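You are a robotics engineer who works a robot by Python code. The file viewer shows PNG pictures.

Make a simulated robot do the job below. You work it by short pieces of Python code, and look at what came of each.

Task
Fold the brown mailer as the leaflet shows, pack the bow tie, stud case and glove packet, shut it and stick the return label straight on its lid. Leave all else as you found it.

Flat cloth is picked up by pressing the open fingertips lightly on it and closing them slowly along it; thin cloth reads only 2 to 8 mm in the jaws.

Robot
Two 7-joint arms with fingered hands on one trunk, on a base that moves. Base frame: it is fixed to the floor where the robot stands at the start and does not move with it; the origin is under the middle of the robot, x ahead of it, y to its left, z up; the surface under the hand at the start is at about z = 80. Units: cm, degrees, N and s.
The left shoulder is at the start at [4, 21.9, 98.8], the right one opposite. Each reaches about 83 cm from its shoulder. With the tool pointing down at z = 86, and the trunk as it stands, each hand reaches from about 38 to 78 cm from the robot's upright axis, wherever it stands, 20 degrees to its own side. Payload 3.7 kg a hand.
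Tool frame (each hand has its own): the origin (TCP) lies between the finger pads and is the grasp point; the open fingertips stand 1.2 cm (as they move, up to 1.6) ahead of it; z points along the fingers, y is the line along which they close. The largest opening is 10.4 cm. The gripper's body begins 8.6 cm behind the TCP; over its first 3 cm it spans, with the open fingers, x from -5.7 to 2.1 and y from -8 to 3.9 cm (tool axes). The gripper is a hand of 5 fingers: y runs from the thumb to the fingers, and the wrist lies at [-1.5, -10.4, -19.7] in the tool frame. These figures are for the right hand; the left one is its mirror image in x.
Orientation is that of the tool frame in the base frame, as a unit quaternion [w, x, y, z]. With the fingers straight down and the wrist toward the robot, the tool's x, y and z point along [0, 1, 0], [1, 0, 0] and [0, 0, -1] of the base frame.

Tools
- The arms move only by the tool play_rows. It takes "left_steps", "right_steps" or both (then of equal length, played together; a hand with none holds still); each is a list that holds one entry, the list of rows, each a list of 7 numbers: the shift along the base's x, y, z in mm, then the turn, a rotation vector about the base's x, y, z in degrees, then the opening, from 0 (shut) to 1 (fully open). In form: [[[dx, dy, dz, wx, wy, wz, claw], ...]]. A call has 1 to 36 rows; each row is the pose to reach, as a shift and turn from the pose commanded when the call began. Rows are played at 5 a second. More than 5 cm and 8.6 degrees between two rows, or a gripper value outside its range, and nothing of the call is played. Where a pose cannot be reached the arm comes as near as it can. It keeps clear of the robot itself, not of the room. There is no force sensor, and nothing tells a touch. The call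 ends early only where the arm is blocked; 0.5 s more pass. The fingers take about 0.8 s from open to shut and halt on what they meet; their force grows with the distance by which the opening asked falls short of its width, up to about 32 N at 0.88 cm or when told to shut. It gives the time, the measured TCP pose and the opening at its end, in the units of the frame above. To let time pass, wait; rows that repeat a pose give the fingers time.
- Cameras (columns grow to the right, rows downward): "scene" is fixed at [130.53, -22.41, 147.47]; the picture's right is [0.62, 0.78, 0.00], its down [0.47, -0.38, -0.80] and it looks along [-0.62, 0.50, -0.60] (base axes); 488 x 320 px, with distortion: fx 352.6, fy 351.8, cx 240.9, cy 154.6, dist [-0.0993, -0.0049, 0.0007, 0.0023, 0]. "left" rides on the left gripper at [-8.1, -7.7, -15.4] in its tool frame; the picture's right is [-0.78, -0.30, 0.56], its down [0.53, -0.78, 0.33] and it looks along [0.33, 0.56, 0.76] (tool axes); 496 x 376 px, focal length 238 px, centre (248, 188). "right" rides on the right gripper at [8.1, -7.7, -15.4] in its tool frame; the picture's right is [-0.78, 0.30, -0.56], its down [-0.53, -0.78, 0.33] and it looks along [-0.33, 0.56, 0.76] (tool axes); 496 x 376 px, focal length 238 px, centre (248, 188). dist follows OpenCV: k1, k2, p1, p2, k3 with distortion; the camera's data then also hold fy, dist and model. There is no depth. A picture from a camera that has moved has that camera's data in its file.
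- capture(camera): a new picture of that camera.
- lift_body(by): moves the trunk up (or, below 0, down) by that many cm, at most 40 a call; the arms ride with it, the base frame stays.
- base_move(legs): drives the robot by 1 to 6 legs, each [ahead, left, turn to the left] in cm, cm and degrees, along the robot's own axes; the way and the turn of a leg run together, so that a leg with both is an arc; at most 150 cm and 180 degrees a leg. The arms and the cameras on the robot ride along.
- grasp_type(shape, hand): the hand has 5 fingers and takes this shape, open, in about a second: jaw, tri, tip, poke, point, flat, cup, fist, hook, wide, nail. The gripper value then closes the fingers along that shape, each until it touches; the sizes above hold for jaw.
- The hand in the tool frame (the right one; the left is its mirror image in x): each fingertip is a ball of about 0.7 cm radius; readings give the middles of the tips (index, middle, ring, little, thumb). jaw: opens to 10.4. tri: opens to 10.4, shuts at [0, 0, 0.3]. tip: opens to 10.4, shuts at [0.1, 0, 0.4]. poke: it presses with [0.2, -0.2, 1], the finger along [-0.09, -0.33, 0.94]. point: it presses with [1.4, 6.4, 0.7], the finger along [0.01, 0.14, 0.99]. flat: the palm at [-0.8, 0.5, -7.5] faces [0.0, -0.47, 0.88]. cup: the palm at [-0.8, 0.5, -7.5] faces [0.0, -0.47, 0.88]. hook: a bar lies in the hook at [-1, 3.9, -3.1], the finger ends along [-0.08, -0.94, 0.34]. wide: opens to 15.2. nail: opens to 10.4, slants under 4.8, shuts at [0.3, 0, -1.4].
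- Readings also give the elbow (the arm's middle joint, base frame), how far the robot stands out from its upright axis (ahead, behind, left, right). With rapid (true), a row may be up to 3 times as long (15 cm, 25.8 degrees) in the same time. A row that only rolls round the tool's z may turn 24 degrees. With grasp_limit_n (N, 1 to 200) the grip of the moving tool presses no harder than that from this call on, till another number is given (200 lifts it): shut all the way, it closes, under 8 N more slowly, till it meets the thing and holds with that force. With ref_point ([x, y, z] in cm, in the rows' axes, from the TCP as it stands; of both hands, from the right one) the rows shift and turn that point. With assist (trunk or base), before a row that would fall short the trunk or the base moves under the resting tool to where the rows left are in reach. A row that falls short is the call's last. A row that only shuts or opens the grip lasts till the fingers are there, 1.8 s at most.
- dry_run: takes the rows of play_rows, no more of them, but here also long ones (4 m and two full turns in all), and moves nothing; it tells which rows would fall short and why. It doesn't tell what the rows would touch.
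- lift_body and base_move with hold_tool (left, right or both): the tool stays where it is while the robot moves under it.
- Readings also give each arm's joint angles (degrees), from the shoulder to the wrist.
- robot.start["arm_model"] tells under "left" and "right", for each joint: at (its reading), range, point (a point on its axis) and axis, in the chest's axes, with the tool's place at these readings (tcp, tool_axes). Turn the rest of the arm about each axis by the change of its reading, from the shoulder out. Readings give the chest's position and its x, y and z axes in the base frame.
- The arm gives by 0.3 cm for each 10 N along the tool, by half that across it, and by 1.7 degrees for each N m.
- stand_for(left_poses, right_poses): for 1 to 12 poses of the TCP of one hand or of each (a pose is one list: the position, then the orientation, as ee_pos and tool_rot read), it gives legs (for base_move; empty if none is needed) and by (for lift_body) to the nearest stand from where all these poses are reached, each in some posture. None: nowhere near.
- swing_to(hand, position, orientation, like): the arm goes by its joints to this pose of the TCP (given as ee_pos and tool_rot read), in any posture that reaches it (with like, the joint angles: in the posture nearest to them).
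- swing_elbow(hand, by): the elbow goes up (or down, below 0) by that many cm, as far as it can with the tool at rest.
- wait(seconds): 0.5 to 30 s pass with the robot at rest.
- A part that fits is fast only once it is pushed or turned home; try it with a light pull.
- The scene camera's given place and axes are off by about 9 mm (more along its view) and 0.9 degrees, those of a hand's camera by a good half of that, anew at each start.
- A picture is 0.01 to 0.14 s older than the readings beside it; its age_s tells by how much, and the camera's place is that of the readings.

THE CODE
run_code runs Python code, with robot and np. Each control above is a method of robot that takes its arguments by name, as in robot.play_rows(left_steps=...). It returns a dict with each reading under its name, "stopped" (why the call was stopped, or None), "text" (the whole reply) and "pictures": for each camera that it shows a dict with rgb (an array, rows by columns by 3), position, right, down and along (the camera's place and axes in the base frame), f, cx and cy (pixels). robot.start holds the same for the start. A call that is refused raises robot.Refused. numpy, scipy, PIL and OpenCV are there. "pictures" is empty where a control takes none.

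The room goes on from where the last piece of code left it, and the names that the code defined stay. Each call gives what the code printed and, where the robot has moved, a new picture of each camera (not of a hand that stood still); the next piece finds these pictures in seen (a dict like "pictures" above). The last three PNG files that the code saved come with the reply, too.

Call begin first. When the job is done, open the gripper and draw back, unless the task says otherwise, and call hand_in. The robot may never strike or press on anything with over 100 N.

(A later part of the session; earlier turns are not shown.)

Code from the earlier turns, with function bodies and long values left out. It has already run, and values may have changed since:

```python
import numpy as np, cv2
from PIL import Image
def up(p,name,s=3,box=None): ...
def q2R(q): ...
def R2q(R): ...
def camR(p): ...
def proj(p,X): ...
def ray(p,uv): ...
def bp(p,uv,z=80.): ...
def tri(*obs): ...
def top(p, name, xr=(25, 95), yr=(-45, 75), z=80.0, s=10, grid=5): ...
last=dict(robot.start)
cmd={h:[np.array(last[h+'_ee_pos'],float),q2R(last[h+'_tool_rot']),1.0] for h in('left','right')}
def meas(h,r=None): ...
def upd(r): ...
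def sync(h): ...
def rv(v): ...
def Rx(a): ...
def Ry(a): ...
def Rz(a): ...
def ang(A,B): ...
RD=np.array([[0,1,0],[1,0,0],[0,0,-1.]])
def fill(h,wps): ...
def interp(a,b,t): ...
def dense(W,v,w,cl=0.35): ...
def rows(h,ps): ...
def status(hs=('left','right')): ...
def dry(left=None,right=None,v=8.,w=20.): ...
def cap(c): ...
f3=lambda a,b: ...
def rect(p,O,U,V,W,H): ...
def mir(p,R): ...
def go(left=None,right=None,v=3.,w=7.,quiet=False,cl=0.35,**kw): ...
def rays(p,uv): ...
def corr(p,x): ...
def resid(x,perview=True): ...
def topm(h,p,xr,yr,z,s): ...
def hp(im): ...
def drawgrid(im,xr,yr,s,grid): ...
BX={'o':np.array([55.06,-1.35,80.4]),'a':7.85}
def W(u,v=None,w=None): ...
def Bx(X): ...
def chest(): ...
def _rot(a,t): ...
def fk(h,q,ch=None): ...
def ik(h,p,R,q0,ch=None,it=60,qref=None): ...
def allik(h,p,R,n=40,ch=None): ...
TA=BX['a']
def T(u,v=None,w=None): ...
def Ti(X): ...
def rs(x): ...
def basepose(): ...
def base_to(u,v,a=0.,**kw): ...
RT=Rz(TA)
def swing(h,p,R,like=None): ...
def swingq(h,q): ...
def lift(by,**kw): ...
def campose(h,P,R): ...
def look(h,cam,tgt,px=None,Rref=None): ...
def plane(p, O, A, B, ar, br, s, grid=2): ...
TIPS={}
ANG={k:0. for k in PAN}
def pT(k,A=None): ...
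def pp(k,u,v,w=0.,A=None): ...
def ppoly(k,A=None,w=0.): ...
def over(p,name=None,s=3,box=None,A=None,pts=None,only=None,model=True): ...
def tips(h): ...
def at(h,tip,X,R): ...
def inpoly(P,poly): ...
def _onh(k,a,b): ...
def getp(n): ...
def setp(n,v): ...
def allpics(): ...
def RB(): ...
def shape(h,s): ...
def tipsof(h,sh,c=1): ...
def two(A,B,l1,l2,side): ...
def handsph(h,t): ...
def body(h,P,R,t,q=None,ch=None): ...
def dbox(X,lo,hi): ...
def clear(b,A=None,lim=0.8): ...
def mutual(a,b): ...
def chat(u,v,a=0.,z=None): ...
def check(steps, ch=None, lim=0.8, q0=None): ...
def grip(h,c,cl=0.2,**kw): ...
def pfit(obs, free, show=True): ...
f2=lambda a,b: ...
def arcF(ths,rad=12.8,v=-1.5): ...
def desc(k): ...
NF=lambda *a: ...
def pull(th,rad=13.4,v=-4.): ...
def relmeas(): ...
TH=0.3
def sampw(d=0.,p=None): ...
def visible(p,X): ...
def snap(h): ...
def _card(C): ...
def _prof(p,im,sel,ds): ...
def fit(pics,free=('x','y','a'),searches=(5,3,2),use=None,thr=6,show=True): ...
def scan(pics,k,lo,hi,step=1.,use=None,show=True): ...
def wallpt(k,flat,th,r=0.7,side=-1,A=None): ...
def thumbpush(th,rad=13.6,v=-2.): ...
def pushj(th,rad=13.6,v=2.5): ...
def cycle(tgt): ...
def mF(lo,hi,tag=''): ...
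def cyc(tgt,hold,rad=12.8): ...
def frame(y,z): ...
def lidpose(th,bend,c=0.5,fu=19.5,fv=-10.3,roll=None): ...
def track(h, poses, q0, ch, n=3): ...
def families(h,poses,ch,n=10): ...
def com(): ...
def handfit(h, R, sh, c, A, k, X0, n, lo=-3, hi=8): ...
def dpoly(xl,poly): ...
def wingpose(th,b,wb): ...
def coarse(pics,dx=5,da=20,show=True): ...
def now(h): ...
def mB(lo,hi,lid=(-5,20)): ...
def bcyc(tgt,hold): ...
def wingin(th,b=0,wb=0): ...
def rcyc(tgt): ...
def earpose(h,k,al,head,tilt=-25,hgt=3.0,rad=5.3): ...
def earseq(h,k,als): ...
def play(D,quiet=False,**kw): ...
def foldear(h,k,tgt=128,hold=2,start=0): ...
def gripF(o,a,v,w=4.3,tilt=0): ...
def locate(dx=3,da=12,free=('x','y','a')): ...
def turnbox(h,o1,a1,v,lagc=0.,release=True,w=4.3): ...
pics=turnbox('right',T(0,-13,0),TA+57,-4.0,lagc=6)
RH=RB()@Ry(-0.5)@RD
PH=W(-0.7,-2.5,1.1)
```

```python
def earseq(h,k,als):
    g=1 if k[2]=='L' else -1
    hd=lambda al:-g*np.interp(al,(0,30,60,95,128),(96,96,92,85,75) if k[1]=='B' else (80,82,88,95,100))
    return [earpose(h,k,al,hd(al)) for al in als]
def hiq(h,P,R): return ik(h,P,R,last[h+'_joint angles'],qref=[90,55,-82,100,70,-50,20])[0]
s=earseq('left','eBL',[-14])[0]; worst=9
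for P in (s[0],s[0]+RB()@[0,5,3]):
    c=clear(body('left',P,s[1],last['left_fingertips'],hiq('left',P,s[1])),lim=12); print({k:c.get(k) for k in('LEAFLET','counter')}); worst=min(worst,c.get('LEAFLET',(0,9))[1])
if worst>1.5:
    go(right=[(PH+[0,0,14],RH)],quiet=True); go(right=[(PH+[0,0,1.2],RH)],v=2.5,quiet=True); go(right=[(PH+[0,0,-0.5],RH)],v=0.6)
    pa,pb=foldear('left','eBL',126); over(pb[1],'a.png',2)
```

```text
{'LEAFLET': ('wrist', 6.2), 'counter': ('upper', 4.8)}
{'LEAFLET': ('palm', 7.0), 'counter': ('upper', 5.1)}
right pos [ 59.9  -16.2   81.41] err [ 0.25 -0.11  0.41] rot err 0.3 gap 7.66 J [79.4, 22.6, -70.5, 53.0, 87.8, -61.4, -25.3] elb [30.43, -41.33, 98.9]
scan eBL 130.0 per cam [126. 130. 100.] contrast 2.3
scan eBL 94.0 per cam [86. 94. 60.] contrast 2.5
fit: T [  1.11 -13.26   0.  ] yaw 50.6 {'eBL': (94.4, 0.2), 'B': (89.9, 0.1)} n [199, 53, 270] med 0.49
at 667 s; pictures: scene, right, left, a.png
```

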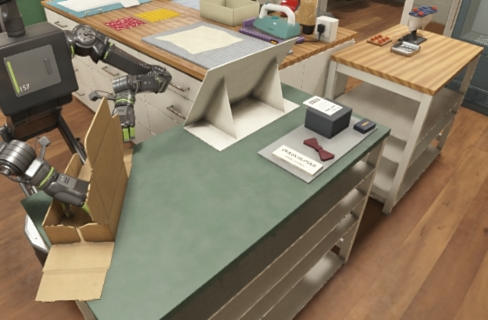

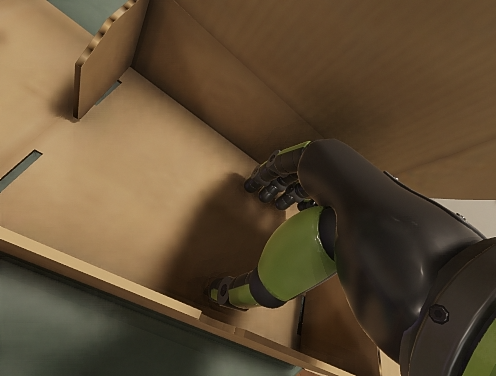

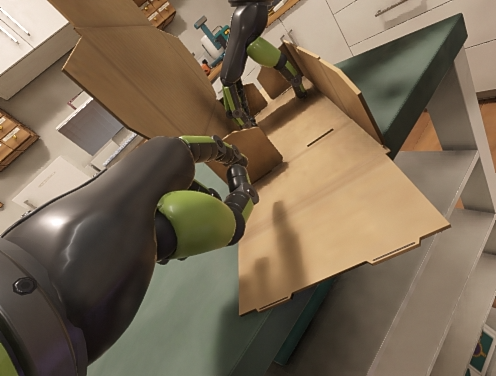

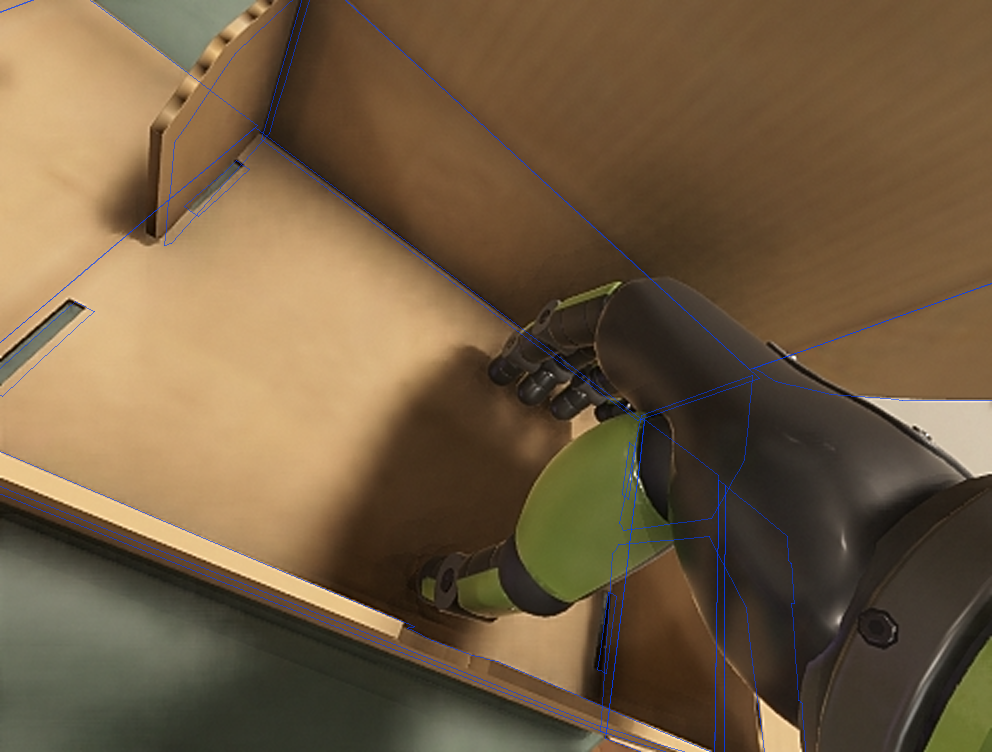

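```python
ANG['eBL']=93
go(left=[(cmd['left'][0]+RB()@[0,2,7],None)],quiet=True)
pa,pb=foldear('left','eFL',126); 
go(left=[(cmd['left'][0]+RB()@[0,3,10],None)],quiet=True)
pics=allpics(); fit(pics,('x','y','a','F','B','eFL','eBL'),searches=(3,2)); over(pics[1],'a.png',2);over(pics[0],'b.png',2)
```

```text
scan eFL 130.0 per cam [136. 130. 134.] contrast 2.3
scan eFL 96.0 per cam [100.  96.  96.] contrast 1.5
fit: T [  1.18 -13.12   0.  ] yaw 49.5 {'eFL': (97.5, 0.5), 'F': (86.0, 0.3)} n [181, 55, 259] med 0.49
fit: T [  1.15 -13.15   0.  ] yaw 49.5 {'F': (85.7, 0.3), 'B': (89.7, 0.1), 'eFL': (97.5, 0.6), 'eBL': (92.9, 0.6)} n [237, 65, 259] med 0.50
at 680 s; pictures: scene, left, a.png, b.png
```

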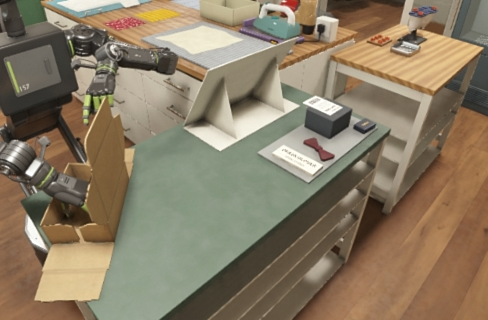

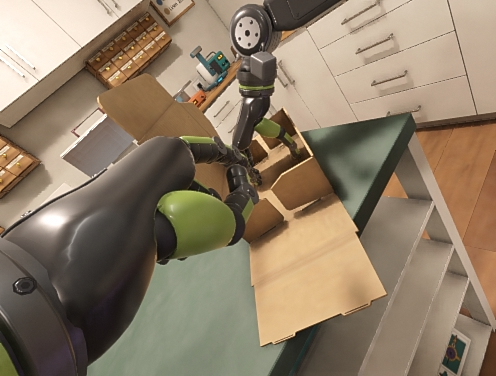

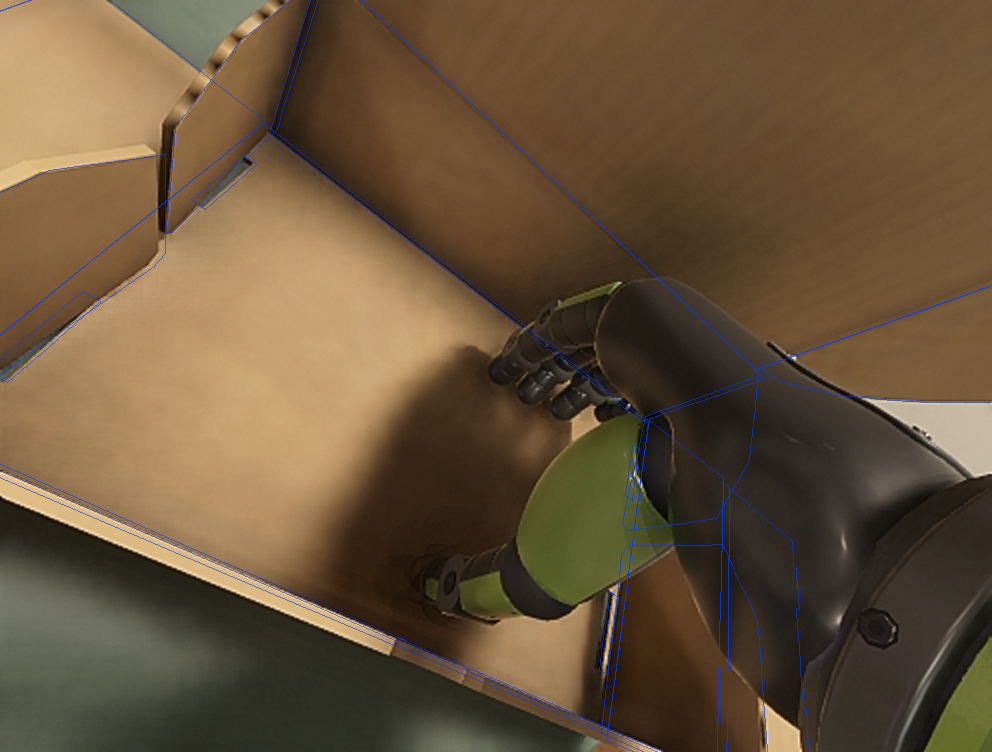

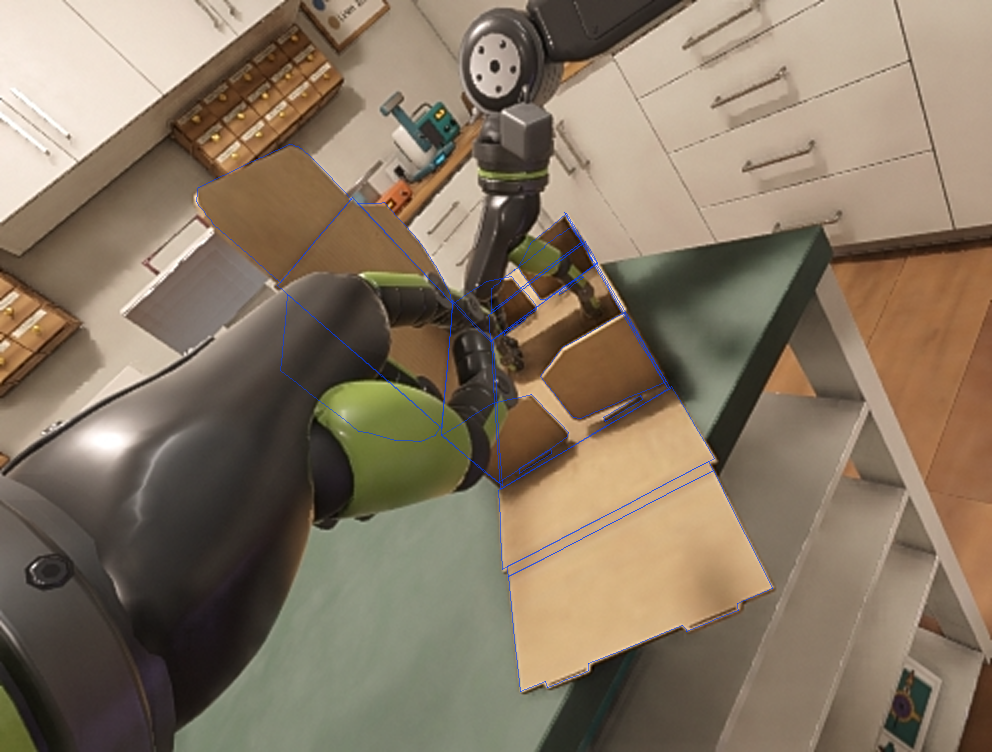

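```python
def wingin2(h,th):
    g=1 if h=='left' else -1; k='wL' if g>0 else 'wR'; A=dict(ANG,B=th); R=RB()@Rz(-g*80)@Ry(-35)@RD
    X0=at(h,tipsof(h,'point')[0],pp(k,23.5,g*15.3,0,A),R); n=RB()@pT(k,A)[0]@[0,0,1.]
    return handfit(h,R,'point',1,A,k,X0,n,hi=4),R
a=wingin2('left',97); b=wingin2('left',86)
print(clear(body('left',*a,last['left_fingertips']),lim=2),mutual(now('right'),body('left',*a,last['left_fingertips'])))
go(left=[(a[0]+RB()@[0,5,0],a[1]),a],v=2.5,quiet=True); go(left=[b],v=0.6,quiet=True); go(left=[a,(a[0]+RB()@[0,8,0],a[1])],v=1.5,quiet=True)
pics=allpics(); scan(pics,'B',80,92,0.5); fit(pics,('x','y','a','F','B','lid','wL'),searches=(3,2))
shape('left','flat'); print(last['left_fingertips'])
def sidepose(h,th,h1,h2,head=None,tilt=-12,fu=-1.5,fv=24.8):
    g=1 if h=='left' else -1; sd='L' if g>0 else 'R'; A=dict(ANG); A.update({'S'+sd:th,'sp'+sd:h1,'I'+sd:h2}); k='I'+sd
    R=RB()@Rz(-g*(head or 85))@Ry(tilt)@RD; n=RB()@pT(k,A)[0]@[0,0,-1.]
    return at(h,tipsof(h,'flat')[1],pp(k,fu,g*fv,-TH-0.75,A),R),R
seq=[(0,0,0,72,-14,-3),(20,5,5,76,-14,-2.5),(50,8,8,82,-14,-2),(88,10,10,88,-10,-1.5),(90,30,30,90,-5,-1),(90,55,55,90,10,-1)]
check([{'right':(PH,RH,'jaw',0.72),'left':(*sidepose('left',*s),'flat',1),'A':dict(SL=s[0],spL=s[1],IL=s[2])} for s in seq],lim=1.2)
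```

```text
{} ('cam', 'idx2', 12.8)
scan B 85.5 per cam [86.  85.  85.5] contrast 1.8
fit: T [  1.19 -13.12   0.  ] yaw 49.5 {'F': (86.0, 0.2), 'B': (85.5, 0.5), 'lid': (1.0, 0.7), 'wL': (2.0, 1.0)} n [253, 68, 276] med 0.42
[[-1.21, 9.69, -2.53], [1.1, 10.63, -1.99], [3.36, 9.85, -2.36], [5.55, 7.46, -3.57], [-3.91, 5.63, -4.72]]
0 {'SL': 0, 'spL': 0, 'IL': 0}  L IK!2.2 [33, 44, -67, 143, 5, -83, 59] {'IL': ('mid2', -0.8)} R [74, 20, -57, 54, 77, -68, -25] {'base': ('mid2', 0.1), 'F': ('th1', 0.9), 'table': ('mid2', 0.3)} M('idx2', 'cam', 22.9)
1 {'SL': 20, 'spL': 5, 'IL': 5}  L IK!4.3 [45, 47, -62, 143, 23, -83, 58] {'IL': ('idx2', -0.4)} R [74, 20, -57, 54, 77, -68, -25] {'base': ('mid2', 0.1), 'F': ('th1', 0.9), 'table': ('mid2', 0.3)} M('idx2', 'cam', 19.3)
2 {'SL': 50, 'spL': 8, 'IL': 8}  L [60, 45, -59, 141, 42, -80, 52] {'IL': ('mid2', 0.1)} R [74, 20, -57, 54, 77, -68, -25] {'base': ('mid2', 0.1), 'F': ('th1', 0.9), 'table': ('mid2', 0.3)} M('idx2', 'cam', 13.1)
3 {'SL': 88, 'spL': 10, 'IL': 10}  L [72, 35, -62, 120, 56, -76, 39] {'IL': ('mid2', 0.1)} R [74, 20, -57, 54, 77, -68, -25] {'base': ('mid2', 0.1), 'F': ('th1', 0.9), 'table': ('mid2', 0.3)} M('idx2', 'cam', 5.7)
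4 {'SL': 90, 'spL': 30, 'IL': 30}  L [75, 29, -64, 107, 60, -75, 32] {'IL': ('mid2', 0.1)} R [74, 20, -57, 54, 77, -68, -25] {'base': ('mid2', 0.1), 'F': ('th1', 0.9), 'table': ('mid2', 0.3)} M('idx2', 'cam', 4.4)
5 {'SL': 90, 'spL': 55, 'IL': 55}  L [80, 20, -68, 92, 69, -84, 27] {'IL': ('mid2', 0.1)} R [74, 20, -57, 54, 77, -68, -25] {'base': ('mid2', 0.1), 'F': ('th1', 0.9), 'table': ('mid2', 0.3)} M('idx1', 'cam', 5.1)
at 688 s; pictures: scene, right, left
```

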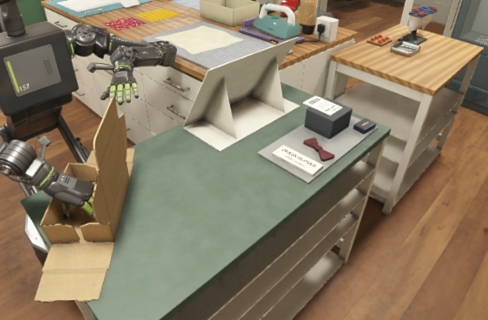

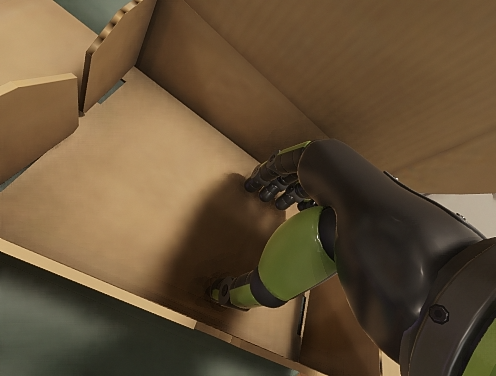

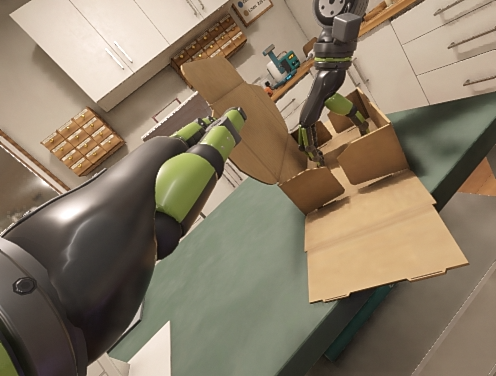

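```python
seq=[(0,0,0,84,-12,-3,29),(0,0,0,84,-12,-3,24.8),(25,5,5,86,-12,-2.5),(55,8,8,88,-12,-2),(90,30,30,90,-5,-1)]
for st_ in ((-64,-12,0,100),(-64,-12,0,106),(-65,-16,0,104)):
    print(st_); check([{'right':(PH,RH,'jaw',0.72),'left':(*sidepose('left',*s),'flat',1),'A':dict(SL=s[0],spL=s[1],IL=s[2])} for s in seq],chat(*st_),lim=0)
```

```text
(-64, -12, 0, 100)
0 {'SL': 0, 'spL': 0, 'IL': 0}  L IK!5.1 [48, 90, -72, 143, 36, -36, 46] {} R [80, 9, -59, 46, 74, -68, -20] {} M('mid2', 'cam', 26.5)
1 {'SL': 0, 'spL': 0, 'IL': 0}  L IK!1.2 [44, 78, -62, 143, 39, -47, 44] {'IL': ('mid2', -0.8)} R [80, 9, -59, 46, 74, -68, -20] {} M('idx2', 'cam', 23.3)
2 {'SL': 25, 'spL': 5, 'IL': 5}  L IK!0.5 [56, 77, -56, 143, 60, -53, 35] {'IL': ('mid2', -0.1)} R [80, 9, -59, 46, 74, -68, -20] {} M('mid2', 'cam', 18.7)
3 {'SL': 55, 'spL': 8, 'IL': 8}  L [65, 64, -51, 134, 70, -65, 30] {} R [80, 9, -59, 46, 74, -68, -20] {} M('idx2', 'cam', 12.3)
4 {'SL': 90, 'spL': 30, 'IL': 30}  L [76, 41, -58, 109, 71, -76, 22] {} R [80, 9, -59, 46, 74, -68, -20] {} M('idx2', 'cam', 4.4)
(-64, -12, 0, 106)
0 {'SL': 0, 'spL': 0, 'IL': 0}  L [34, 85, -72, 143, 16, -33, 55] {} R [74, 9, -60, 45, 73, -62, -23] {} M('mid2', 'cam', 26.5)
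1 {'SL': 0, 'spL': 0, 'IL': 0}  L [32, 74, -63, 139, 25, -41, 46] {'IL': ('mid2', -0.8)} R [74, 9, -60, 45, 73, -62, -23] {} M('idx2', 'cam', 23.3)
2 {'SL': 25, 'spL': 5, 'IL': 5}  L [46, 76, -62, 141, 45, -46, 38] {'IL': ('mid2', -0.1)} R [74, 9, -60, 45, 73, -62, -23] {} M('mid2', 'cam', 18.7)
3 {'SL': 55, 'spL': 8, 'IL': 8}  L [56, 66, -56, 135, 59, -57, 31] {} R [74, 9, -60, 45, 73, -62, -23] {} M('idx2', 'cam', 12.3)
4 {'SL': 90, 'spL': 30, 'IL': 30}  L [69, 42, -61, 110, 64, -69, 22] {} R [74, 9, -60, 45, 73, -62, -23] {} M('idx2', 'cam', 4.4)
(-65, -16, 0, 104)
0 {'SL': 0, 'spL': 0, 'IL': 0}  L [47, 93, -80, 140, 31, -24, 43] {} R [79, 0, -59, 33, 72, -62, -25] {} M('mid2', 'cam', 26.5)
1 {'SL': 0, 'spL': 0, 'IL': 0}  L [41, 83, -68, 137, 36, -32, 41] {'IL': ('mid2', -0.8)} R [79, 0, -59, 33, 72, -62, -25] {} M('idx2', 'cam', 23.3)
2 {'SL': 25, 'spL': 5, 'IL': 5}  L [52, 85, -64, 138, 59, -39, 27] {'IL': ('mid2', -0.1)} R [79, 0, -59, 33, 72, -62, -25] {} M('mid2', 'cam', 18.7)
3 {'SL': 55, 'spL': 8, 'IL': 8}  L [58, 73, -54, 131, 71, -53, 21] {} R [79, 0, -59, 33, 72, -62, -25] {} M('idx2', 'cam', 12.3)
4 {'SL': 90, 'spL': 30, 'IL': 30}  L [70, 47, -58, 108, 71, -70, 16] {} R [79, 0, -59, 33, 72, -62, -25] {} M('idx2', 'cam', 4.4)
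at 688 s; pictures: none, as the robot has not moved
```

```python
for st_ in ((-63.8,-3.8,0,112),(-65,-7,0,111)):
    print(st_); check([{'right':(PH,RH,'jaw',0.72),'left':(*sidepose('left',*s),'flat',1),'A':dict(SL=s[0],spL=s[1],IL=s[2])} for s in seq],chat(*st_),lim=0)
```

```text
(-63.8, -3.8, 0, 112)
0 {'SL': 0, 'spL': 0, 'IL': 0}  L [15, 59, -61, 137, 5, -49, 48] {} R [67, 17, -57, 46, 76, -60, -33] {} M('mid2', 'cam', 26.5)
1 {'SL': 0, 'spL': 0, 'IL': 0}  L [21, 51, -62, 132, 10, -53, 45] {'IL': ('mid2', -0.8)} R [67, 17, -57, 46, 76, -60, -33] {} M('idx2', 'cam', 23.3)
2 {'SL': 25, 'spL': 5, 'IL': 5}  L [34, 54, -62, 138, 23, -59, 43] {'IL': ('mid2', -0.1)} R [67, 17, -57, 46, 76, -60, -33] {} M('mid2', 'cam', 18.7)
3 {'SL': 55, 'spL': 8, 'IL': 8}  L [49, 48, -62, 133, 37, -65, 40] {} R [67, 17, -57, 46, 76, -60, -33] {} M('idx2', 'cam', 12.3)
4 {'SL': 90, 'spL': 30, 'IL': 30}  L [65, 30, -68, 106, 50, -67, 31] {} R [67, 17, -57, 46, 76, -60, -33] {} M('idx2', 'cam', 4.4)
(-65, -7, 0, 111)
0 {'SL': 0, 'spL': 0, 'IL': 0}  L [18, 66, -60, 137, 10, -43, 49] {} R [70, 11, -57, 38, 75, -59, -34] {} M('mid2', 'cam', 26.5)
1 {'SL': 0, 'spL': 0, 'IL': 0}  L [23, 58, -60, 132, 16, -48, 43] {'IL': ('mid2', -0.8)} R [70, 11, -57, 38, 75, -59, -34] {} M('idx2', 'cam', 23.3)
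2 {'SL': 25, 'spL': 5, 'IL': 5}  L [36, 61, -61, 137, 30, -53, 41] {'IL': ('mid2', -0.1)} R [70, 11, -57, 38, 75, -59, -34] {} M('mid2', 'cam', 18.7)
3 {'SL': 55, 'spL': 8, 'IL': 8}  L [50, 54, -60, 132, 44, -60, 36] {} R [70, 11, -57, 38, 75, -59, -34] {} M('idx2', 'cam', 12.3)
4 {'SL': 90, 'spL': 30, 'IL': 30}  L [66, 34, -66, 105, 55, -66, 26] {} R [70, 11, -57, 38, 75, -59, -34] {} M('idx2', 'cam', 4.4)
at 688 s; pictures: none, as the robot has not moved
```

```python
go(right=[(cmd['right'][0]+[0,0,2.5],None)],quiet=True)
lift(112-last['chest position'][2],hold_tool='both')
pics=allpics(); fit(pics)
RH=RB()@Ry(-0.5)@RD; PH=W(-0.6,-3.6,1.1)
print(clear(body('right',PH,RH,last['right_fingertips']),lim=2))
go(right=[(PH+[0,0,1.5],RH),(PH+[0,0,-0.6],RH)],v=0.7)
s0=sidepose('left',0,0,0,82,-12,-3,28.3); s1=sidepose('left',0,0,0,82,-12,-3,24.8)
d=np.array([0,0,-1.3])
print(clear(body('left',s1[0]+d,s1[1],last['left_fingertips']),lim=3))
print(dry(left=[(s0[0]+[0,0,12],s0[1]),(s0[0]+d,s0[1]),(s1[0]+d,s1[1])],v=3)[:300])
```

```text
chest [-6.99, -13.86, 111.76] None {}
fit: T [  1.16 -13.1    0.  ] yaw 49.4 {} n [247, 95, 271] med 0.48
{'base': ('th2', 0.0), 'F': ('th1', 1.4), 'B': ('mid1', 1.3), 'eBR': ('lit1', 1.8), 'table': ('th2', 0.2)}
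right pos [ 60.72 -16.5   81.4 ] err [0.01 0.12 0.5 ] rot err 0.2 gap 7.7 J [72.6, 18.7, -70.5, 43.1, 89.1, -54.5, -34.3] elb [29.87, -39.45, 103.28]
{'IL': ('mid2', -0.5), 'table': ('ring2', 1.7)}
left hand would fall short: row 3, 4, 5, 6, 7, 8 (row 3: joint 4 at its end (1 is at the shoulder); short by 1.9 cm and 3.0 degrees; another posture of the arm reaches the last pose; with assist the robot looks for a place from which the rows are in reach)
left fingertips at the last pose, as now be
at 692 s; pictures: scene, right
```

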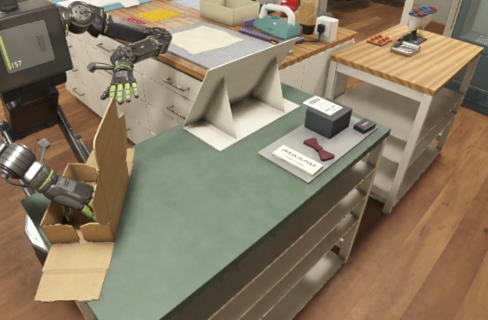

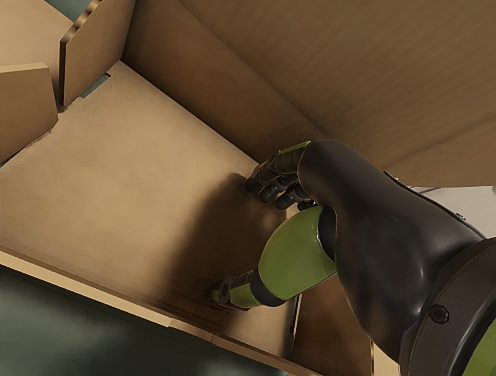

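```python
def sp_(tilt,fv,dz,head=82):
    s=sidepose('left',0,0,0,head,tilt,-3,fv); return (s[0]+[0,0,dz],s[1])
wp=[sp_(35,26,12),sp_(30,28.2,3),sp_(15,28.2,-1.3),sp_(-12,28.0,-1.8),sp_(-12,24.8,-1.5)]
for w_ in wp: print(clear(body('left',*w_,last['left_fingertips']),lim=1.5))
t=dry(left=wp,v=3,w=8); print(t[:200])
if t.startswith('every'):
    go(left=wp,v=2.5); print(Bx(tips('left')).round(1).tolist())
```

```text
{}
{}
{'IL': ('mid2', 1.4)}
{}
{'IL': ('mid2', -0.4)}
every row is in reach
left fingertips at the last pose, as now bent (base frame): [[33.6, -5.0, 78.3], [35.5, -3.3, 78.0], [35.6, -1.0, 78.2], [34.3, 2.1, 78.9], [28.5, -5.7, 79.6]]
left pos [25.9  -0.19 73.8 ] err [-0.08 -0.03  0.03] rot err 0.3 gap 0.0 J [41.7, 53.5, -88.7, 131.3, -0.8, -53.7, 66.4] elb [3.83, 34.4, 96.75]
[[-5.5, 25.5, -2.1], [-3.1, 24.8, -2.6], [-1.0, 26.0, -2.3], [0.8, 28.8, -1.6], [-8.8, 29.5, -0.8]]
at 698 s; pictures: scene, left
```

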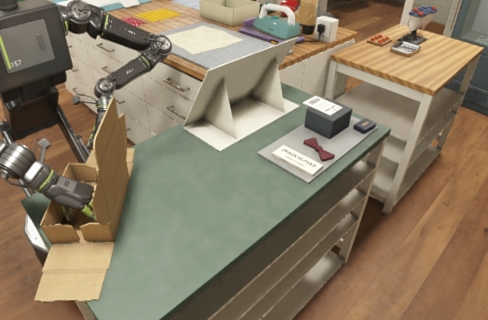

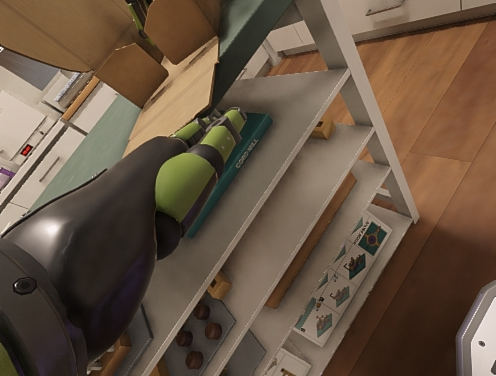

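```python
wp=[sidepose('left',*s) for s in ((0,0,0,82,-12,-3,24.8),(8,2,2,83,-11,-3,24.3),(18,4,4,84,-10,-2.6,23.8),(30,5,5,85,-8,-2.2,23.5),(42,6,6,86,-5,-2,23.5),(55,6,6,88,-3,-1.5,23.5))]
t=dry(left=wp,v=3,w=8); print(t[:100])
go(left=wp,v=1.5)
ANG.update(SL=55,spL=6,IL=6)
pics=allpics(); fit(pics,use=NF('SL')); scan(pics,'SL',35,70,1,use=['SL']); scan(pics,'IL',-10,40,1); fit(pics,('SL','spL','IL'),searches=(4,3,2))
over(pics[0],'a.png',2); over(pics[1],'b.png',2)
```

```text
every row is in reach
left fingertips at the last pose, as now bent (base frame): [[39.6, -6.9, 90.5
left pos [31.87 -1.06 87.52] err [-0.1  -0.04  0.11] rot err 0.1 gap 0.0 J [71.7, 48.0, -80.9, 129.8, 49.5, -65.2, 46.9] elb [11.87, 33.38, 105.1]
fit: T [  1.11 -13.11   0.  ] yaw 49.5 {} n [126, 55, 253] med 0.41
scan SL 56.0 per cam [56. 35. 61.] contrast 1.3
scan IL 2.0 per cam [  2. -10.  10.] contrast 1.3
fit: T [  1.11 -13.11   0.  ] yaw 49.5 {'SL': (53.9, 1.2), 'spL': (8.5, 9.3), 'IL': (3.7, 9.5)} n [149, 55, 286] med 0.31
at 700 s; pictures: scene, left, a.png, b.png
```

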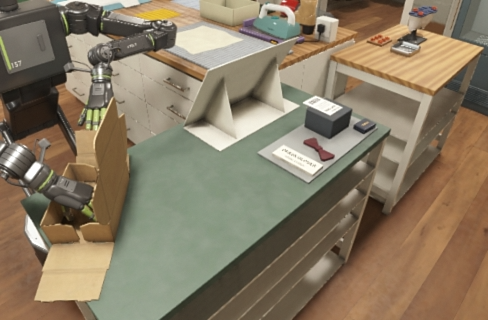

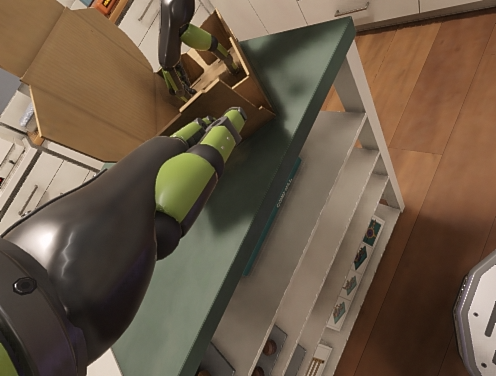

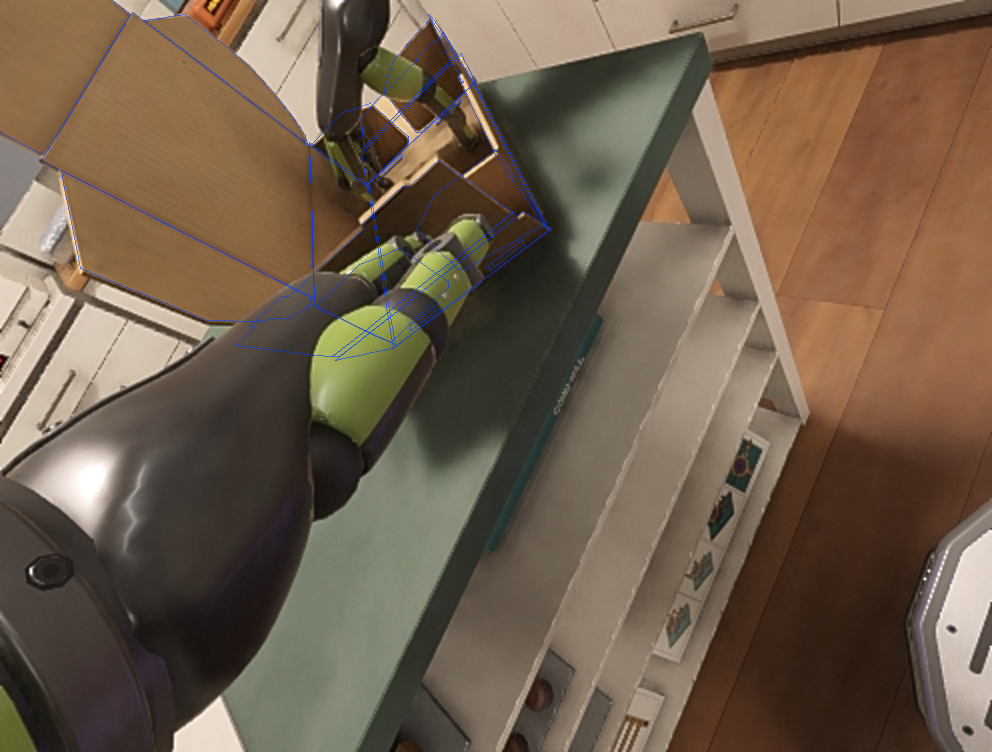

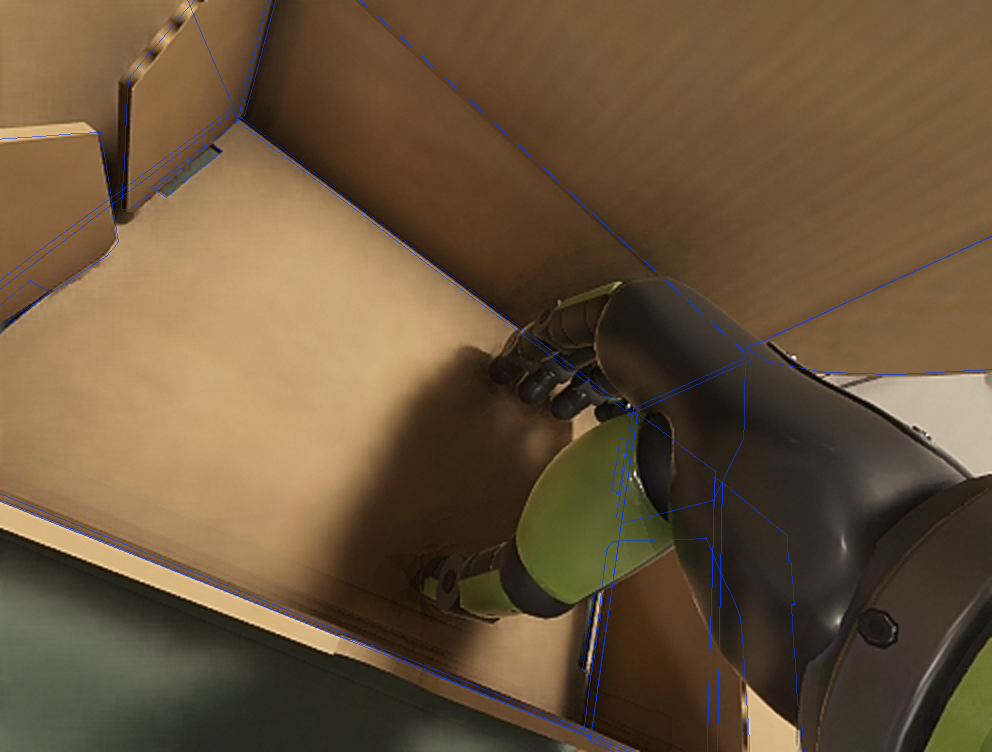

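```python
wp=[sidepose('left',*s) for s in ((68,6,6,90,-2,-1,23.8),(80,6,6,90,0,-0.7,24.2),(90,8,8,90,0,-0.5,24.6),(90,17,17,90,3,-0.5,24.8),(90,25,25,90,6,-0.5,24.8))]
for w_ in wp[-2:]: print(mutual(now('right'),body('left',*w_,last['left_fingertips'])))
go(left=wp,v=1.2)
ANG.update(SL=90,spL=25,IL=25)
pics=allpics(); fit(pics,use=NF('SL')); fit(pics,('SL','spL','IL','F','B'),searches=(6,4,3,2)); status(['right'])
over(pics[0],'a.png',3,(100,0,350,200)); over(pics[1],'b.png',2); over(pics[2],'c.png',5,(20,120,160,260))
```

```text
('cam', 'idx2', 5.6)
('cam', 'idx2', 4.9)
left pos [41.01 -5.4  91.32] err [-0.17  0.    0.17] rot err 0.2 gap 0.0 J [82.0, 28.6, -79.9, 101.4, 67.9, -70.8, 32.9] elb [20.13, 25.31, 108.56]
fit: T [  1.05 -13.09   0.  ] yaw 49.4 {} n [78, 29, 256] med 0.44
fit: T [  1.05 -13.09   0.  ] yaw 49.4 {'SL': (88.9, 0.6), 'spL': (25.2, 3.6), 'IL': (25.1, 3.6), 'F': (85.9, 0.2), 'B': (85.4, 0.1)} n [105, 36, 279] med 0.41
right pos [ 60.84 -16.5   81.38] err [0.13 0.12 0.48] rot err 0.3 gap 7.55 J [72.4, 18.5, -70.6, 43.0, 89.1, -54.3, -34.4] elb [30.03, -39.18, 103.72]
at 704 s; pictures: scene, left, a.png, b.png, c.png
```

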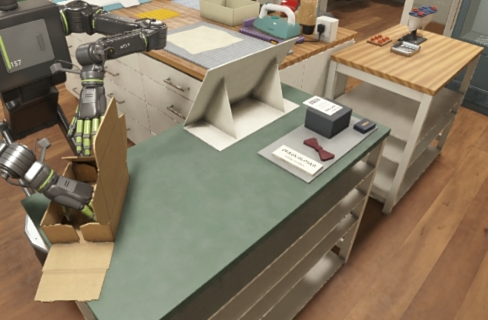

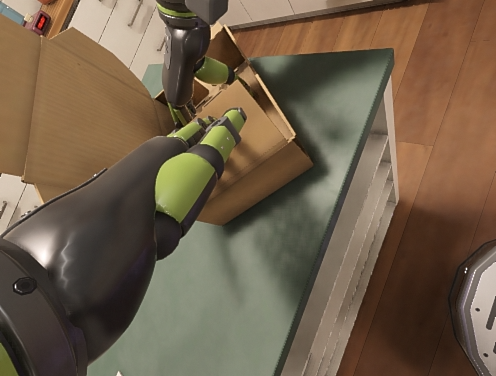

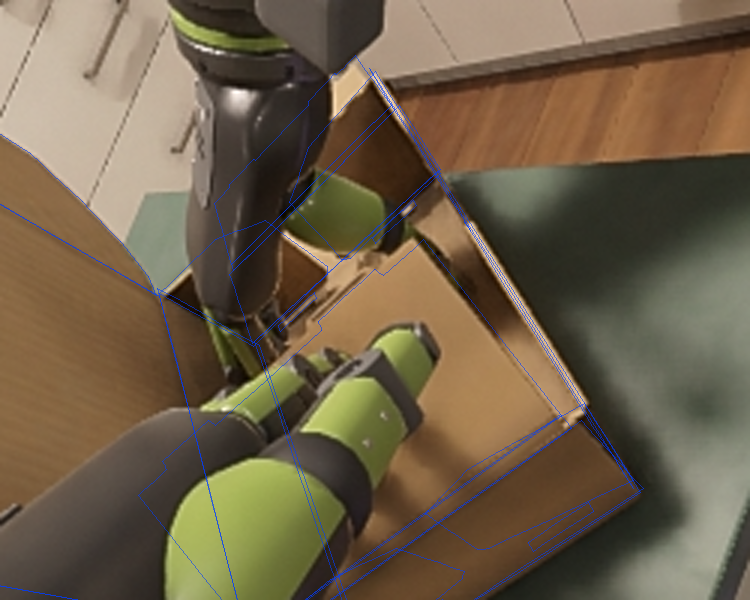

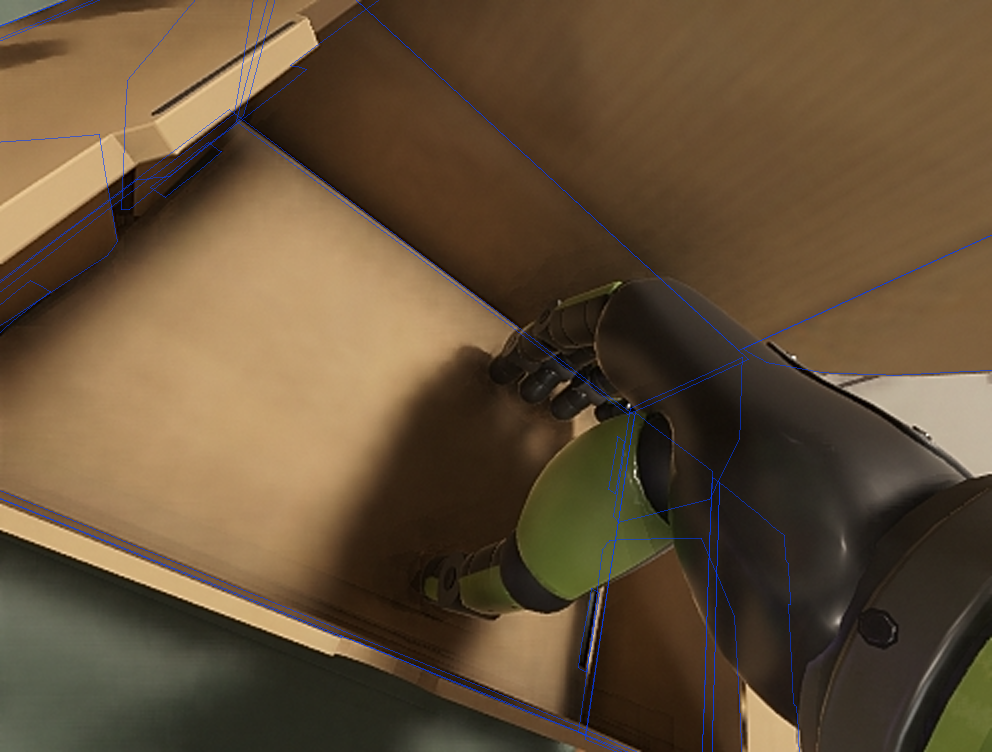

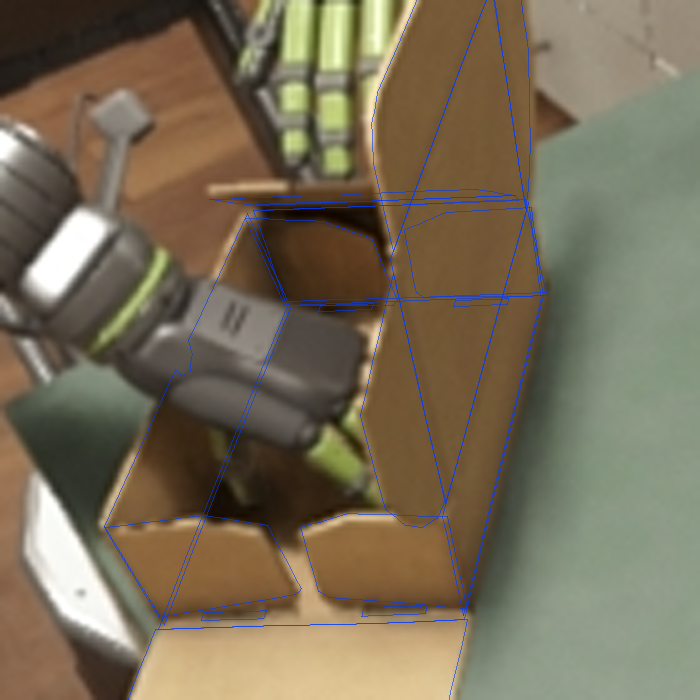

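```python
upd(robot.wait(seconds=30)); upd(robot.wait(seconds=20))
wp=[sidepose('left',*s) for s in ((90,33,33,90,10,-0.5,24.8),(90,41,41,90,14,-0.5,24.8),(90,49,49,90,18,-0.5,24.8))]
for w_,a in zip(wp,(33,41,49)): b=body('left',*w_,last['left_fingertips']); print(mutual(now('right'),b),clear(b,dict(ANG,SL=90,spL=a,IL=a),1.5))
go(left=wp,v=1.0)
ANG.update(SL=90,spL=48,IL=48)
pics=allpics(); fit(pics,use=NF('SL')); scan(pics,'IL',25,65,1); fit(pics,('SL','spL','IL','F','B'),searches=(4,3,2))
over(pics[0],'a.png',4,(150,40,350,230),model=False); over(pics[1],'b.png',2)
```

```text
('cam', 'idx1', 4.1) {'IL': ('mid2', 0.2)}
('cam', 'idx1', 4.0) {'IL': ('mid2', 0.2)}
('cam', 'idx1', 4.3) {'IL': ('mid2', 0.3)}
left pos [43.   -6.56 89.48] err [ 0.03 -0.01  0.16] rot err 0.5 gap 0.0 J [83.7, 18.1, -81.9, 84.2, 75.1, -77.8, 25.1] elb [22.77, 20.11, 109.19]
fit: T [  1.16 -13.16   0.  ] yaw 49.4 {} n [46, 26, 233] med 0.46
scan IL 43.0 per cam [43. 44. 37.] contrast 1.6
fit: T [  1.16 -13.16   0.  ] yaw 49.4 {'SL': (91.0, 0.3), 'spL': (46.9, 4.6), 'IL': (42.0, 4.6), 'F': (85.9, 0.1), 'B': (85.4, 0.1)} n [70, 42, 252] med 0.47
at 755 s; pictures: scene, left, a.png, b.png
```

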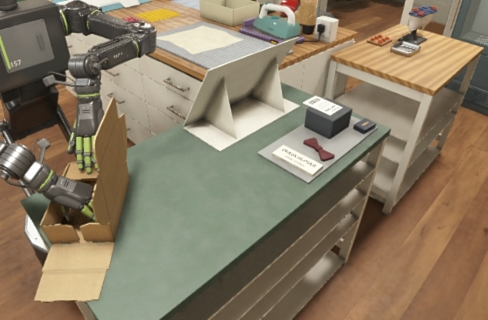

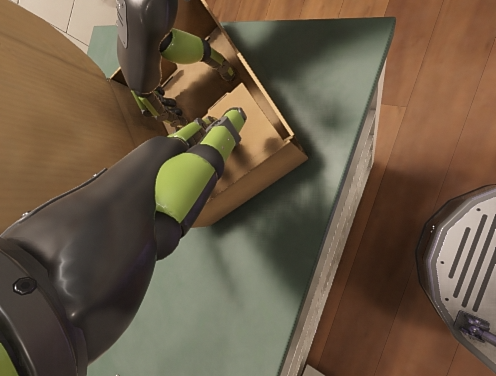

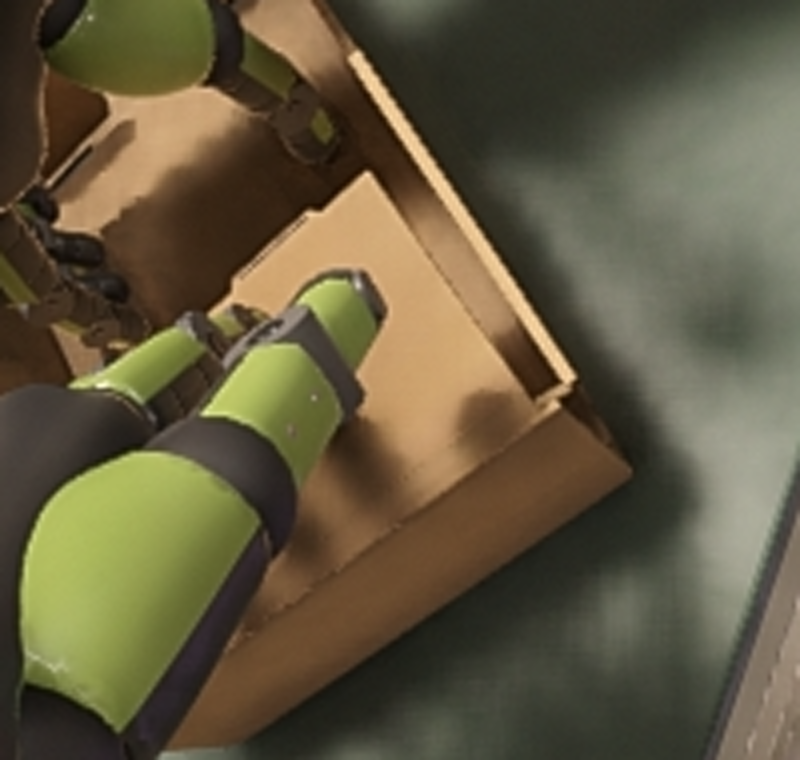

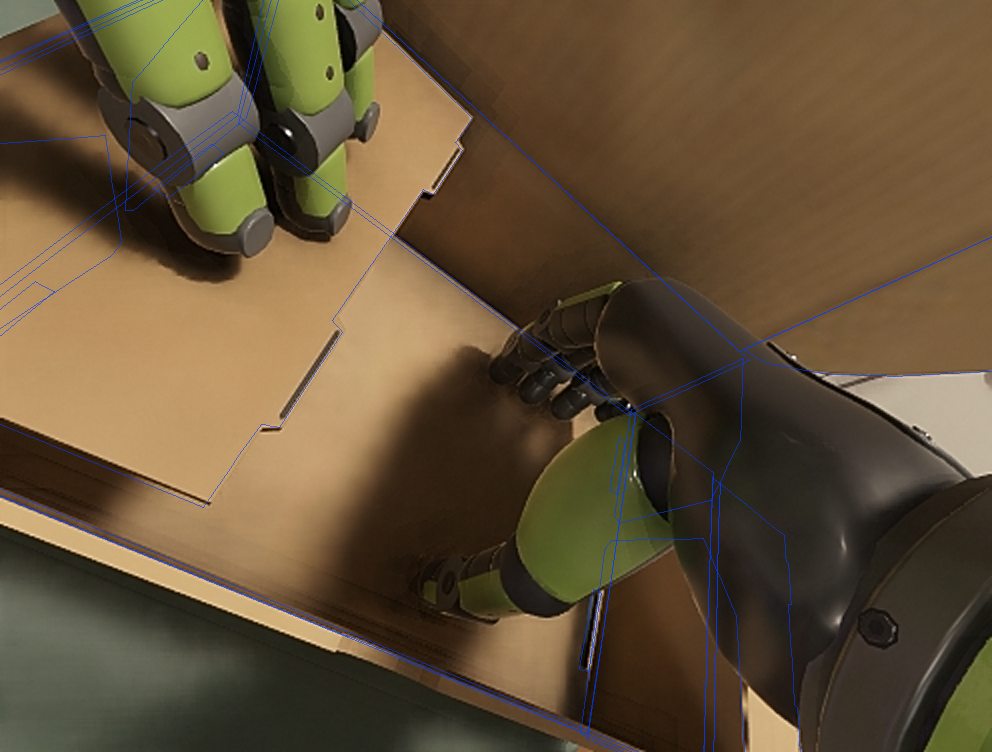

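```python
wp=[sidepose('left',*s) for s in ((90,55,55,90,24,-0.5,25.0),(90,62,62,90,30,-0.5,25.1))]
for w_,a in zip(wp,(55,62)): b=body('left',*w_,last['left_fingertips']); print(mutual(now('right'),b),clear(b,dict(ANG,SL=90,spL=a,IL=a),1.5))
go(left=wp,v=0.8)
ANG.update(SL=90,spL=60,IL=56)
pics=allpics(); fit(pics,use=NF('SL')); scan(pics,'IL',35,75,1); fit(pics,('SL','spL','IL','F','B'),searches=(4,3,2))
I1=over(pics[1],None,1.5)
upd(robot.wait(seconds=30)); upd(robot.wait(seconds=15))
go(left=[(cmd['left'][0]+[0,0,4],None),(cmd['left'][0]+RB()@[0,4,11],None)],v=1.2,quiet=True)
ANG.update(SL=85,spL=45,IL=42)
pics=allpics(); scan(pics,'IL',15,70,1); fit(pics,('x','y','a','SL','spL','IL','F','B'),searches=(4,3,2))
Image.fromarray(np.hstack([I1,over(pics[1],None,1.5)])).save('a.png'); over(pics[0],'b.png',4,(150,40,350,230))
```

```text
('cam', 'idx1', 4.5) {'IL': ('mid2', 0.1)}
('cam', 'palm', 4.4) {'IL': ('mid2', 0.1)}
left pos [43.42 -6.98 88.96] err [-0.01 -0.17  0.1 ] rot err 0.3 gap 0.0 J [85.3, 8.6, -83.3, 67.6, 81.2, -86.8, 17.7] elb [24.36, 15.29, 109.52]
fit: T [  1.09 -13.13   0.  ] yaw 49.4 {} n [34, 11, 226] med 0.36
scan IL 53.0 per cam [58. 53. 35.] contrast 1.5
fit: T [  1.09 -13.13   0.  ] yaw 49.4 {'SL': (91.8, 1.0), 'spL': (61.2, 6.6), 'IL': (55.7, 6.2), 'F': (86.0, 0.2), 'B': (85.4, 0.1)} n [53, 29, 237] med 0.32
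scan IL 18.0 per cam [38. 61. 19.] contrast 1.4
fit: T [  1.18 -13.09   0.  ] yaw 49.3 {'SL': (82.8, 0.8), 'spL': (47.7, 8.9), 'IL': (19.7, 9.2), 'F': (86.8, 0.4), 'B': (85.6, 0.1)} n [53, 33, 281] med 0.49
at 803 s; pictures: scene, left, a.png, b.png
```

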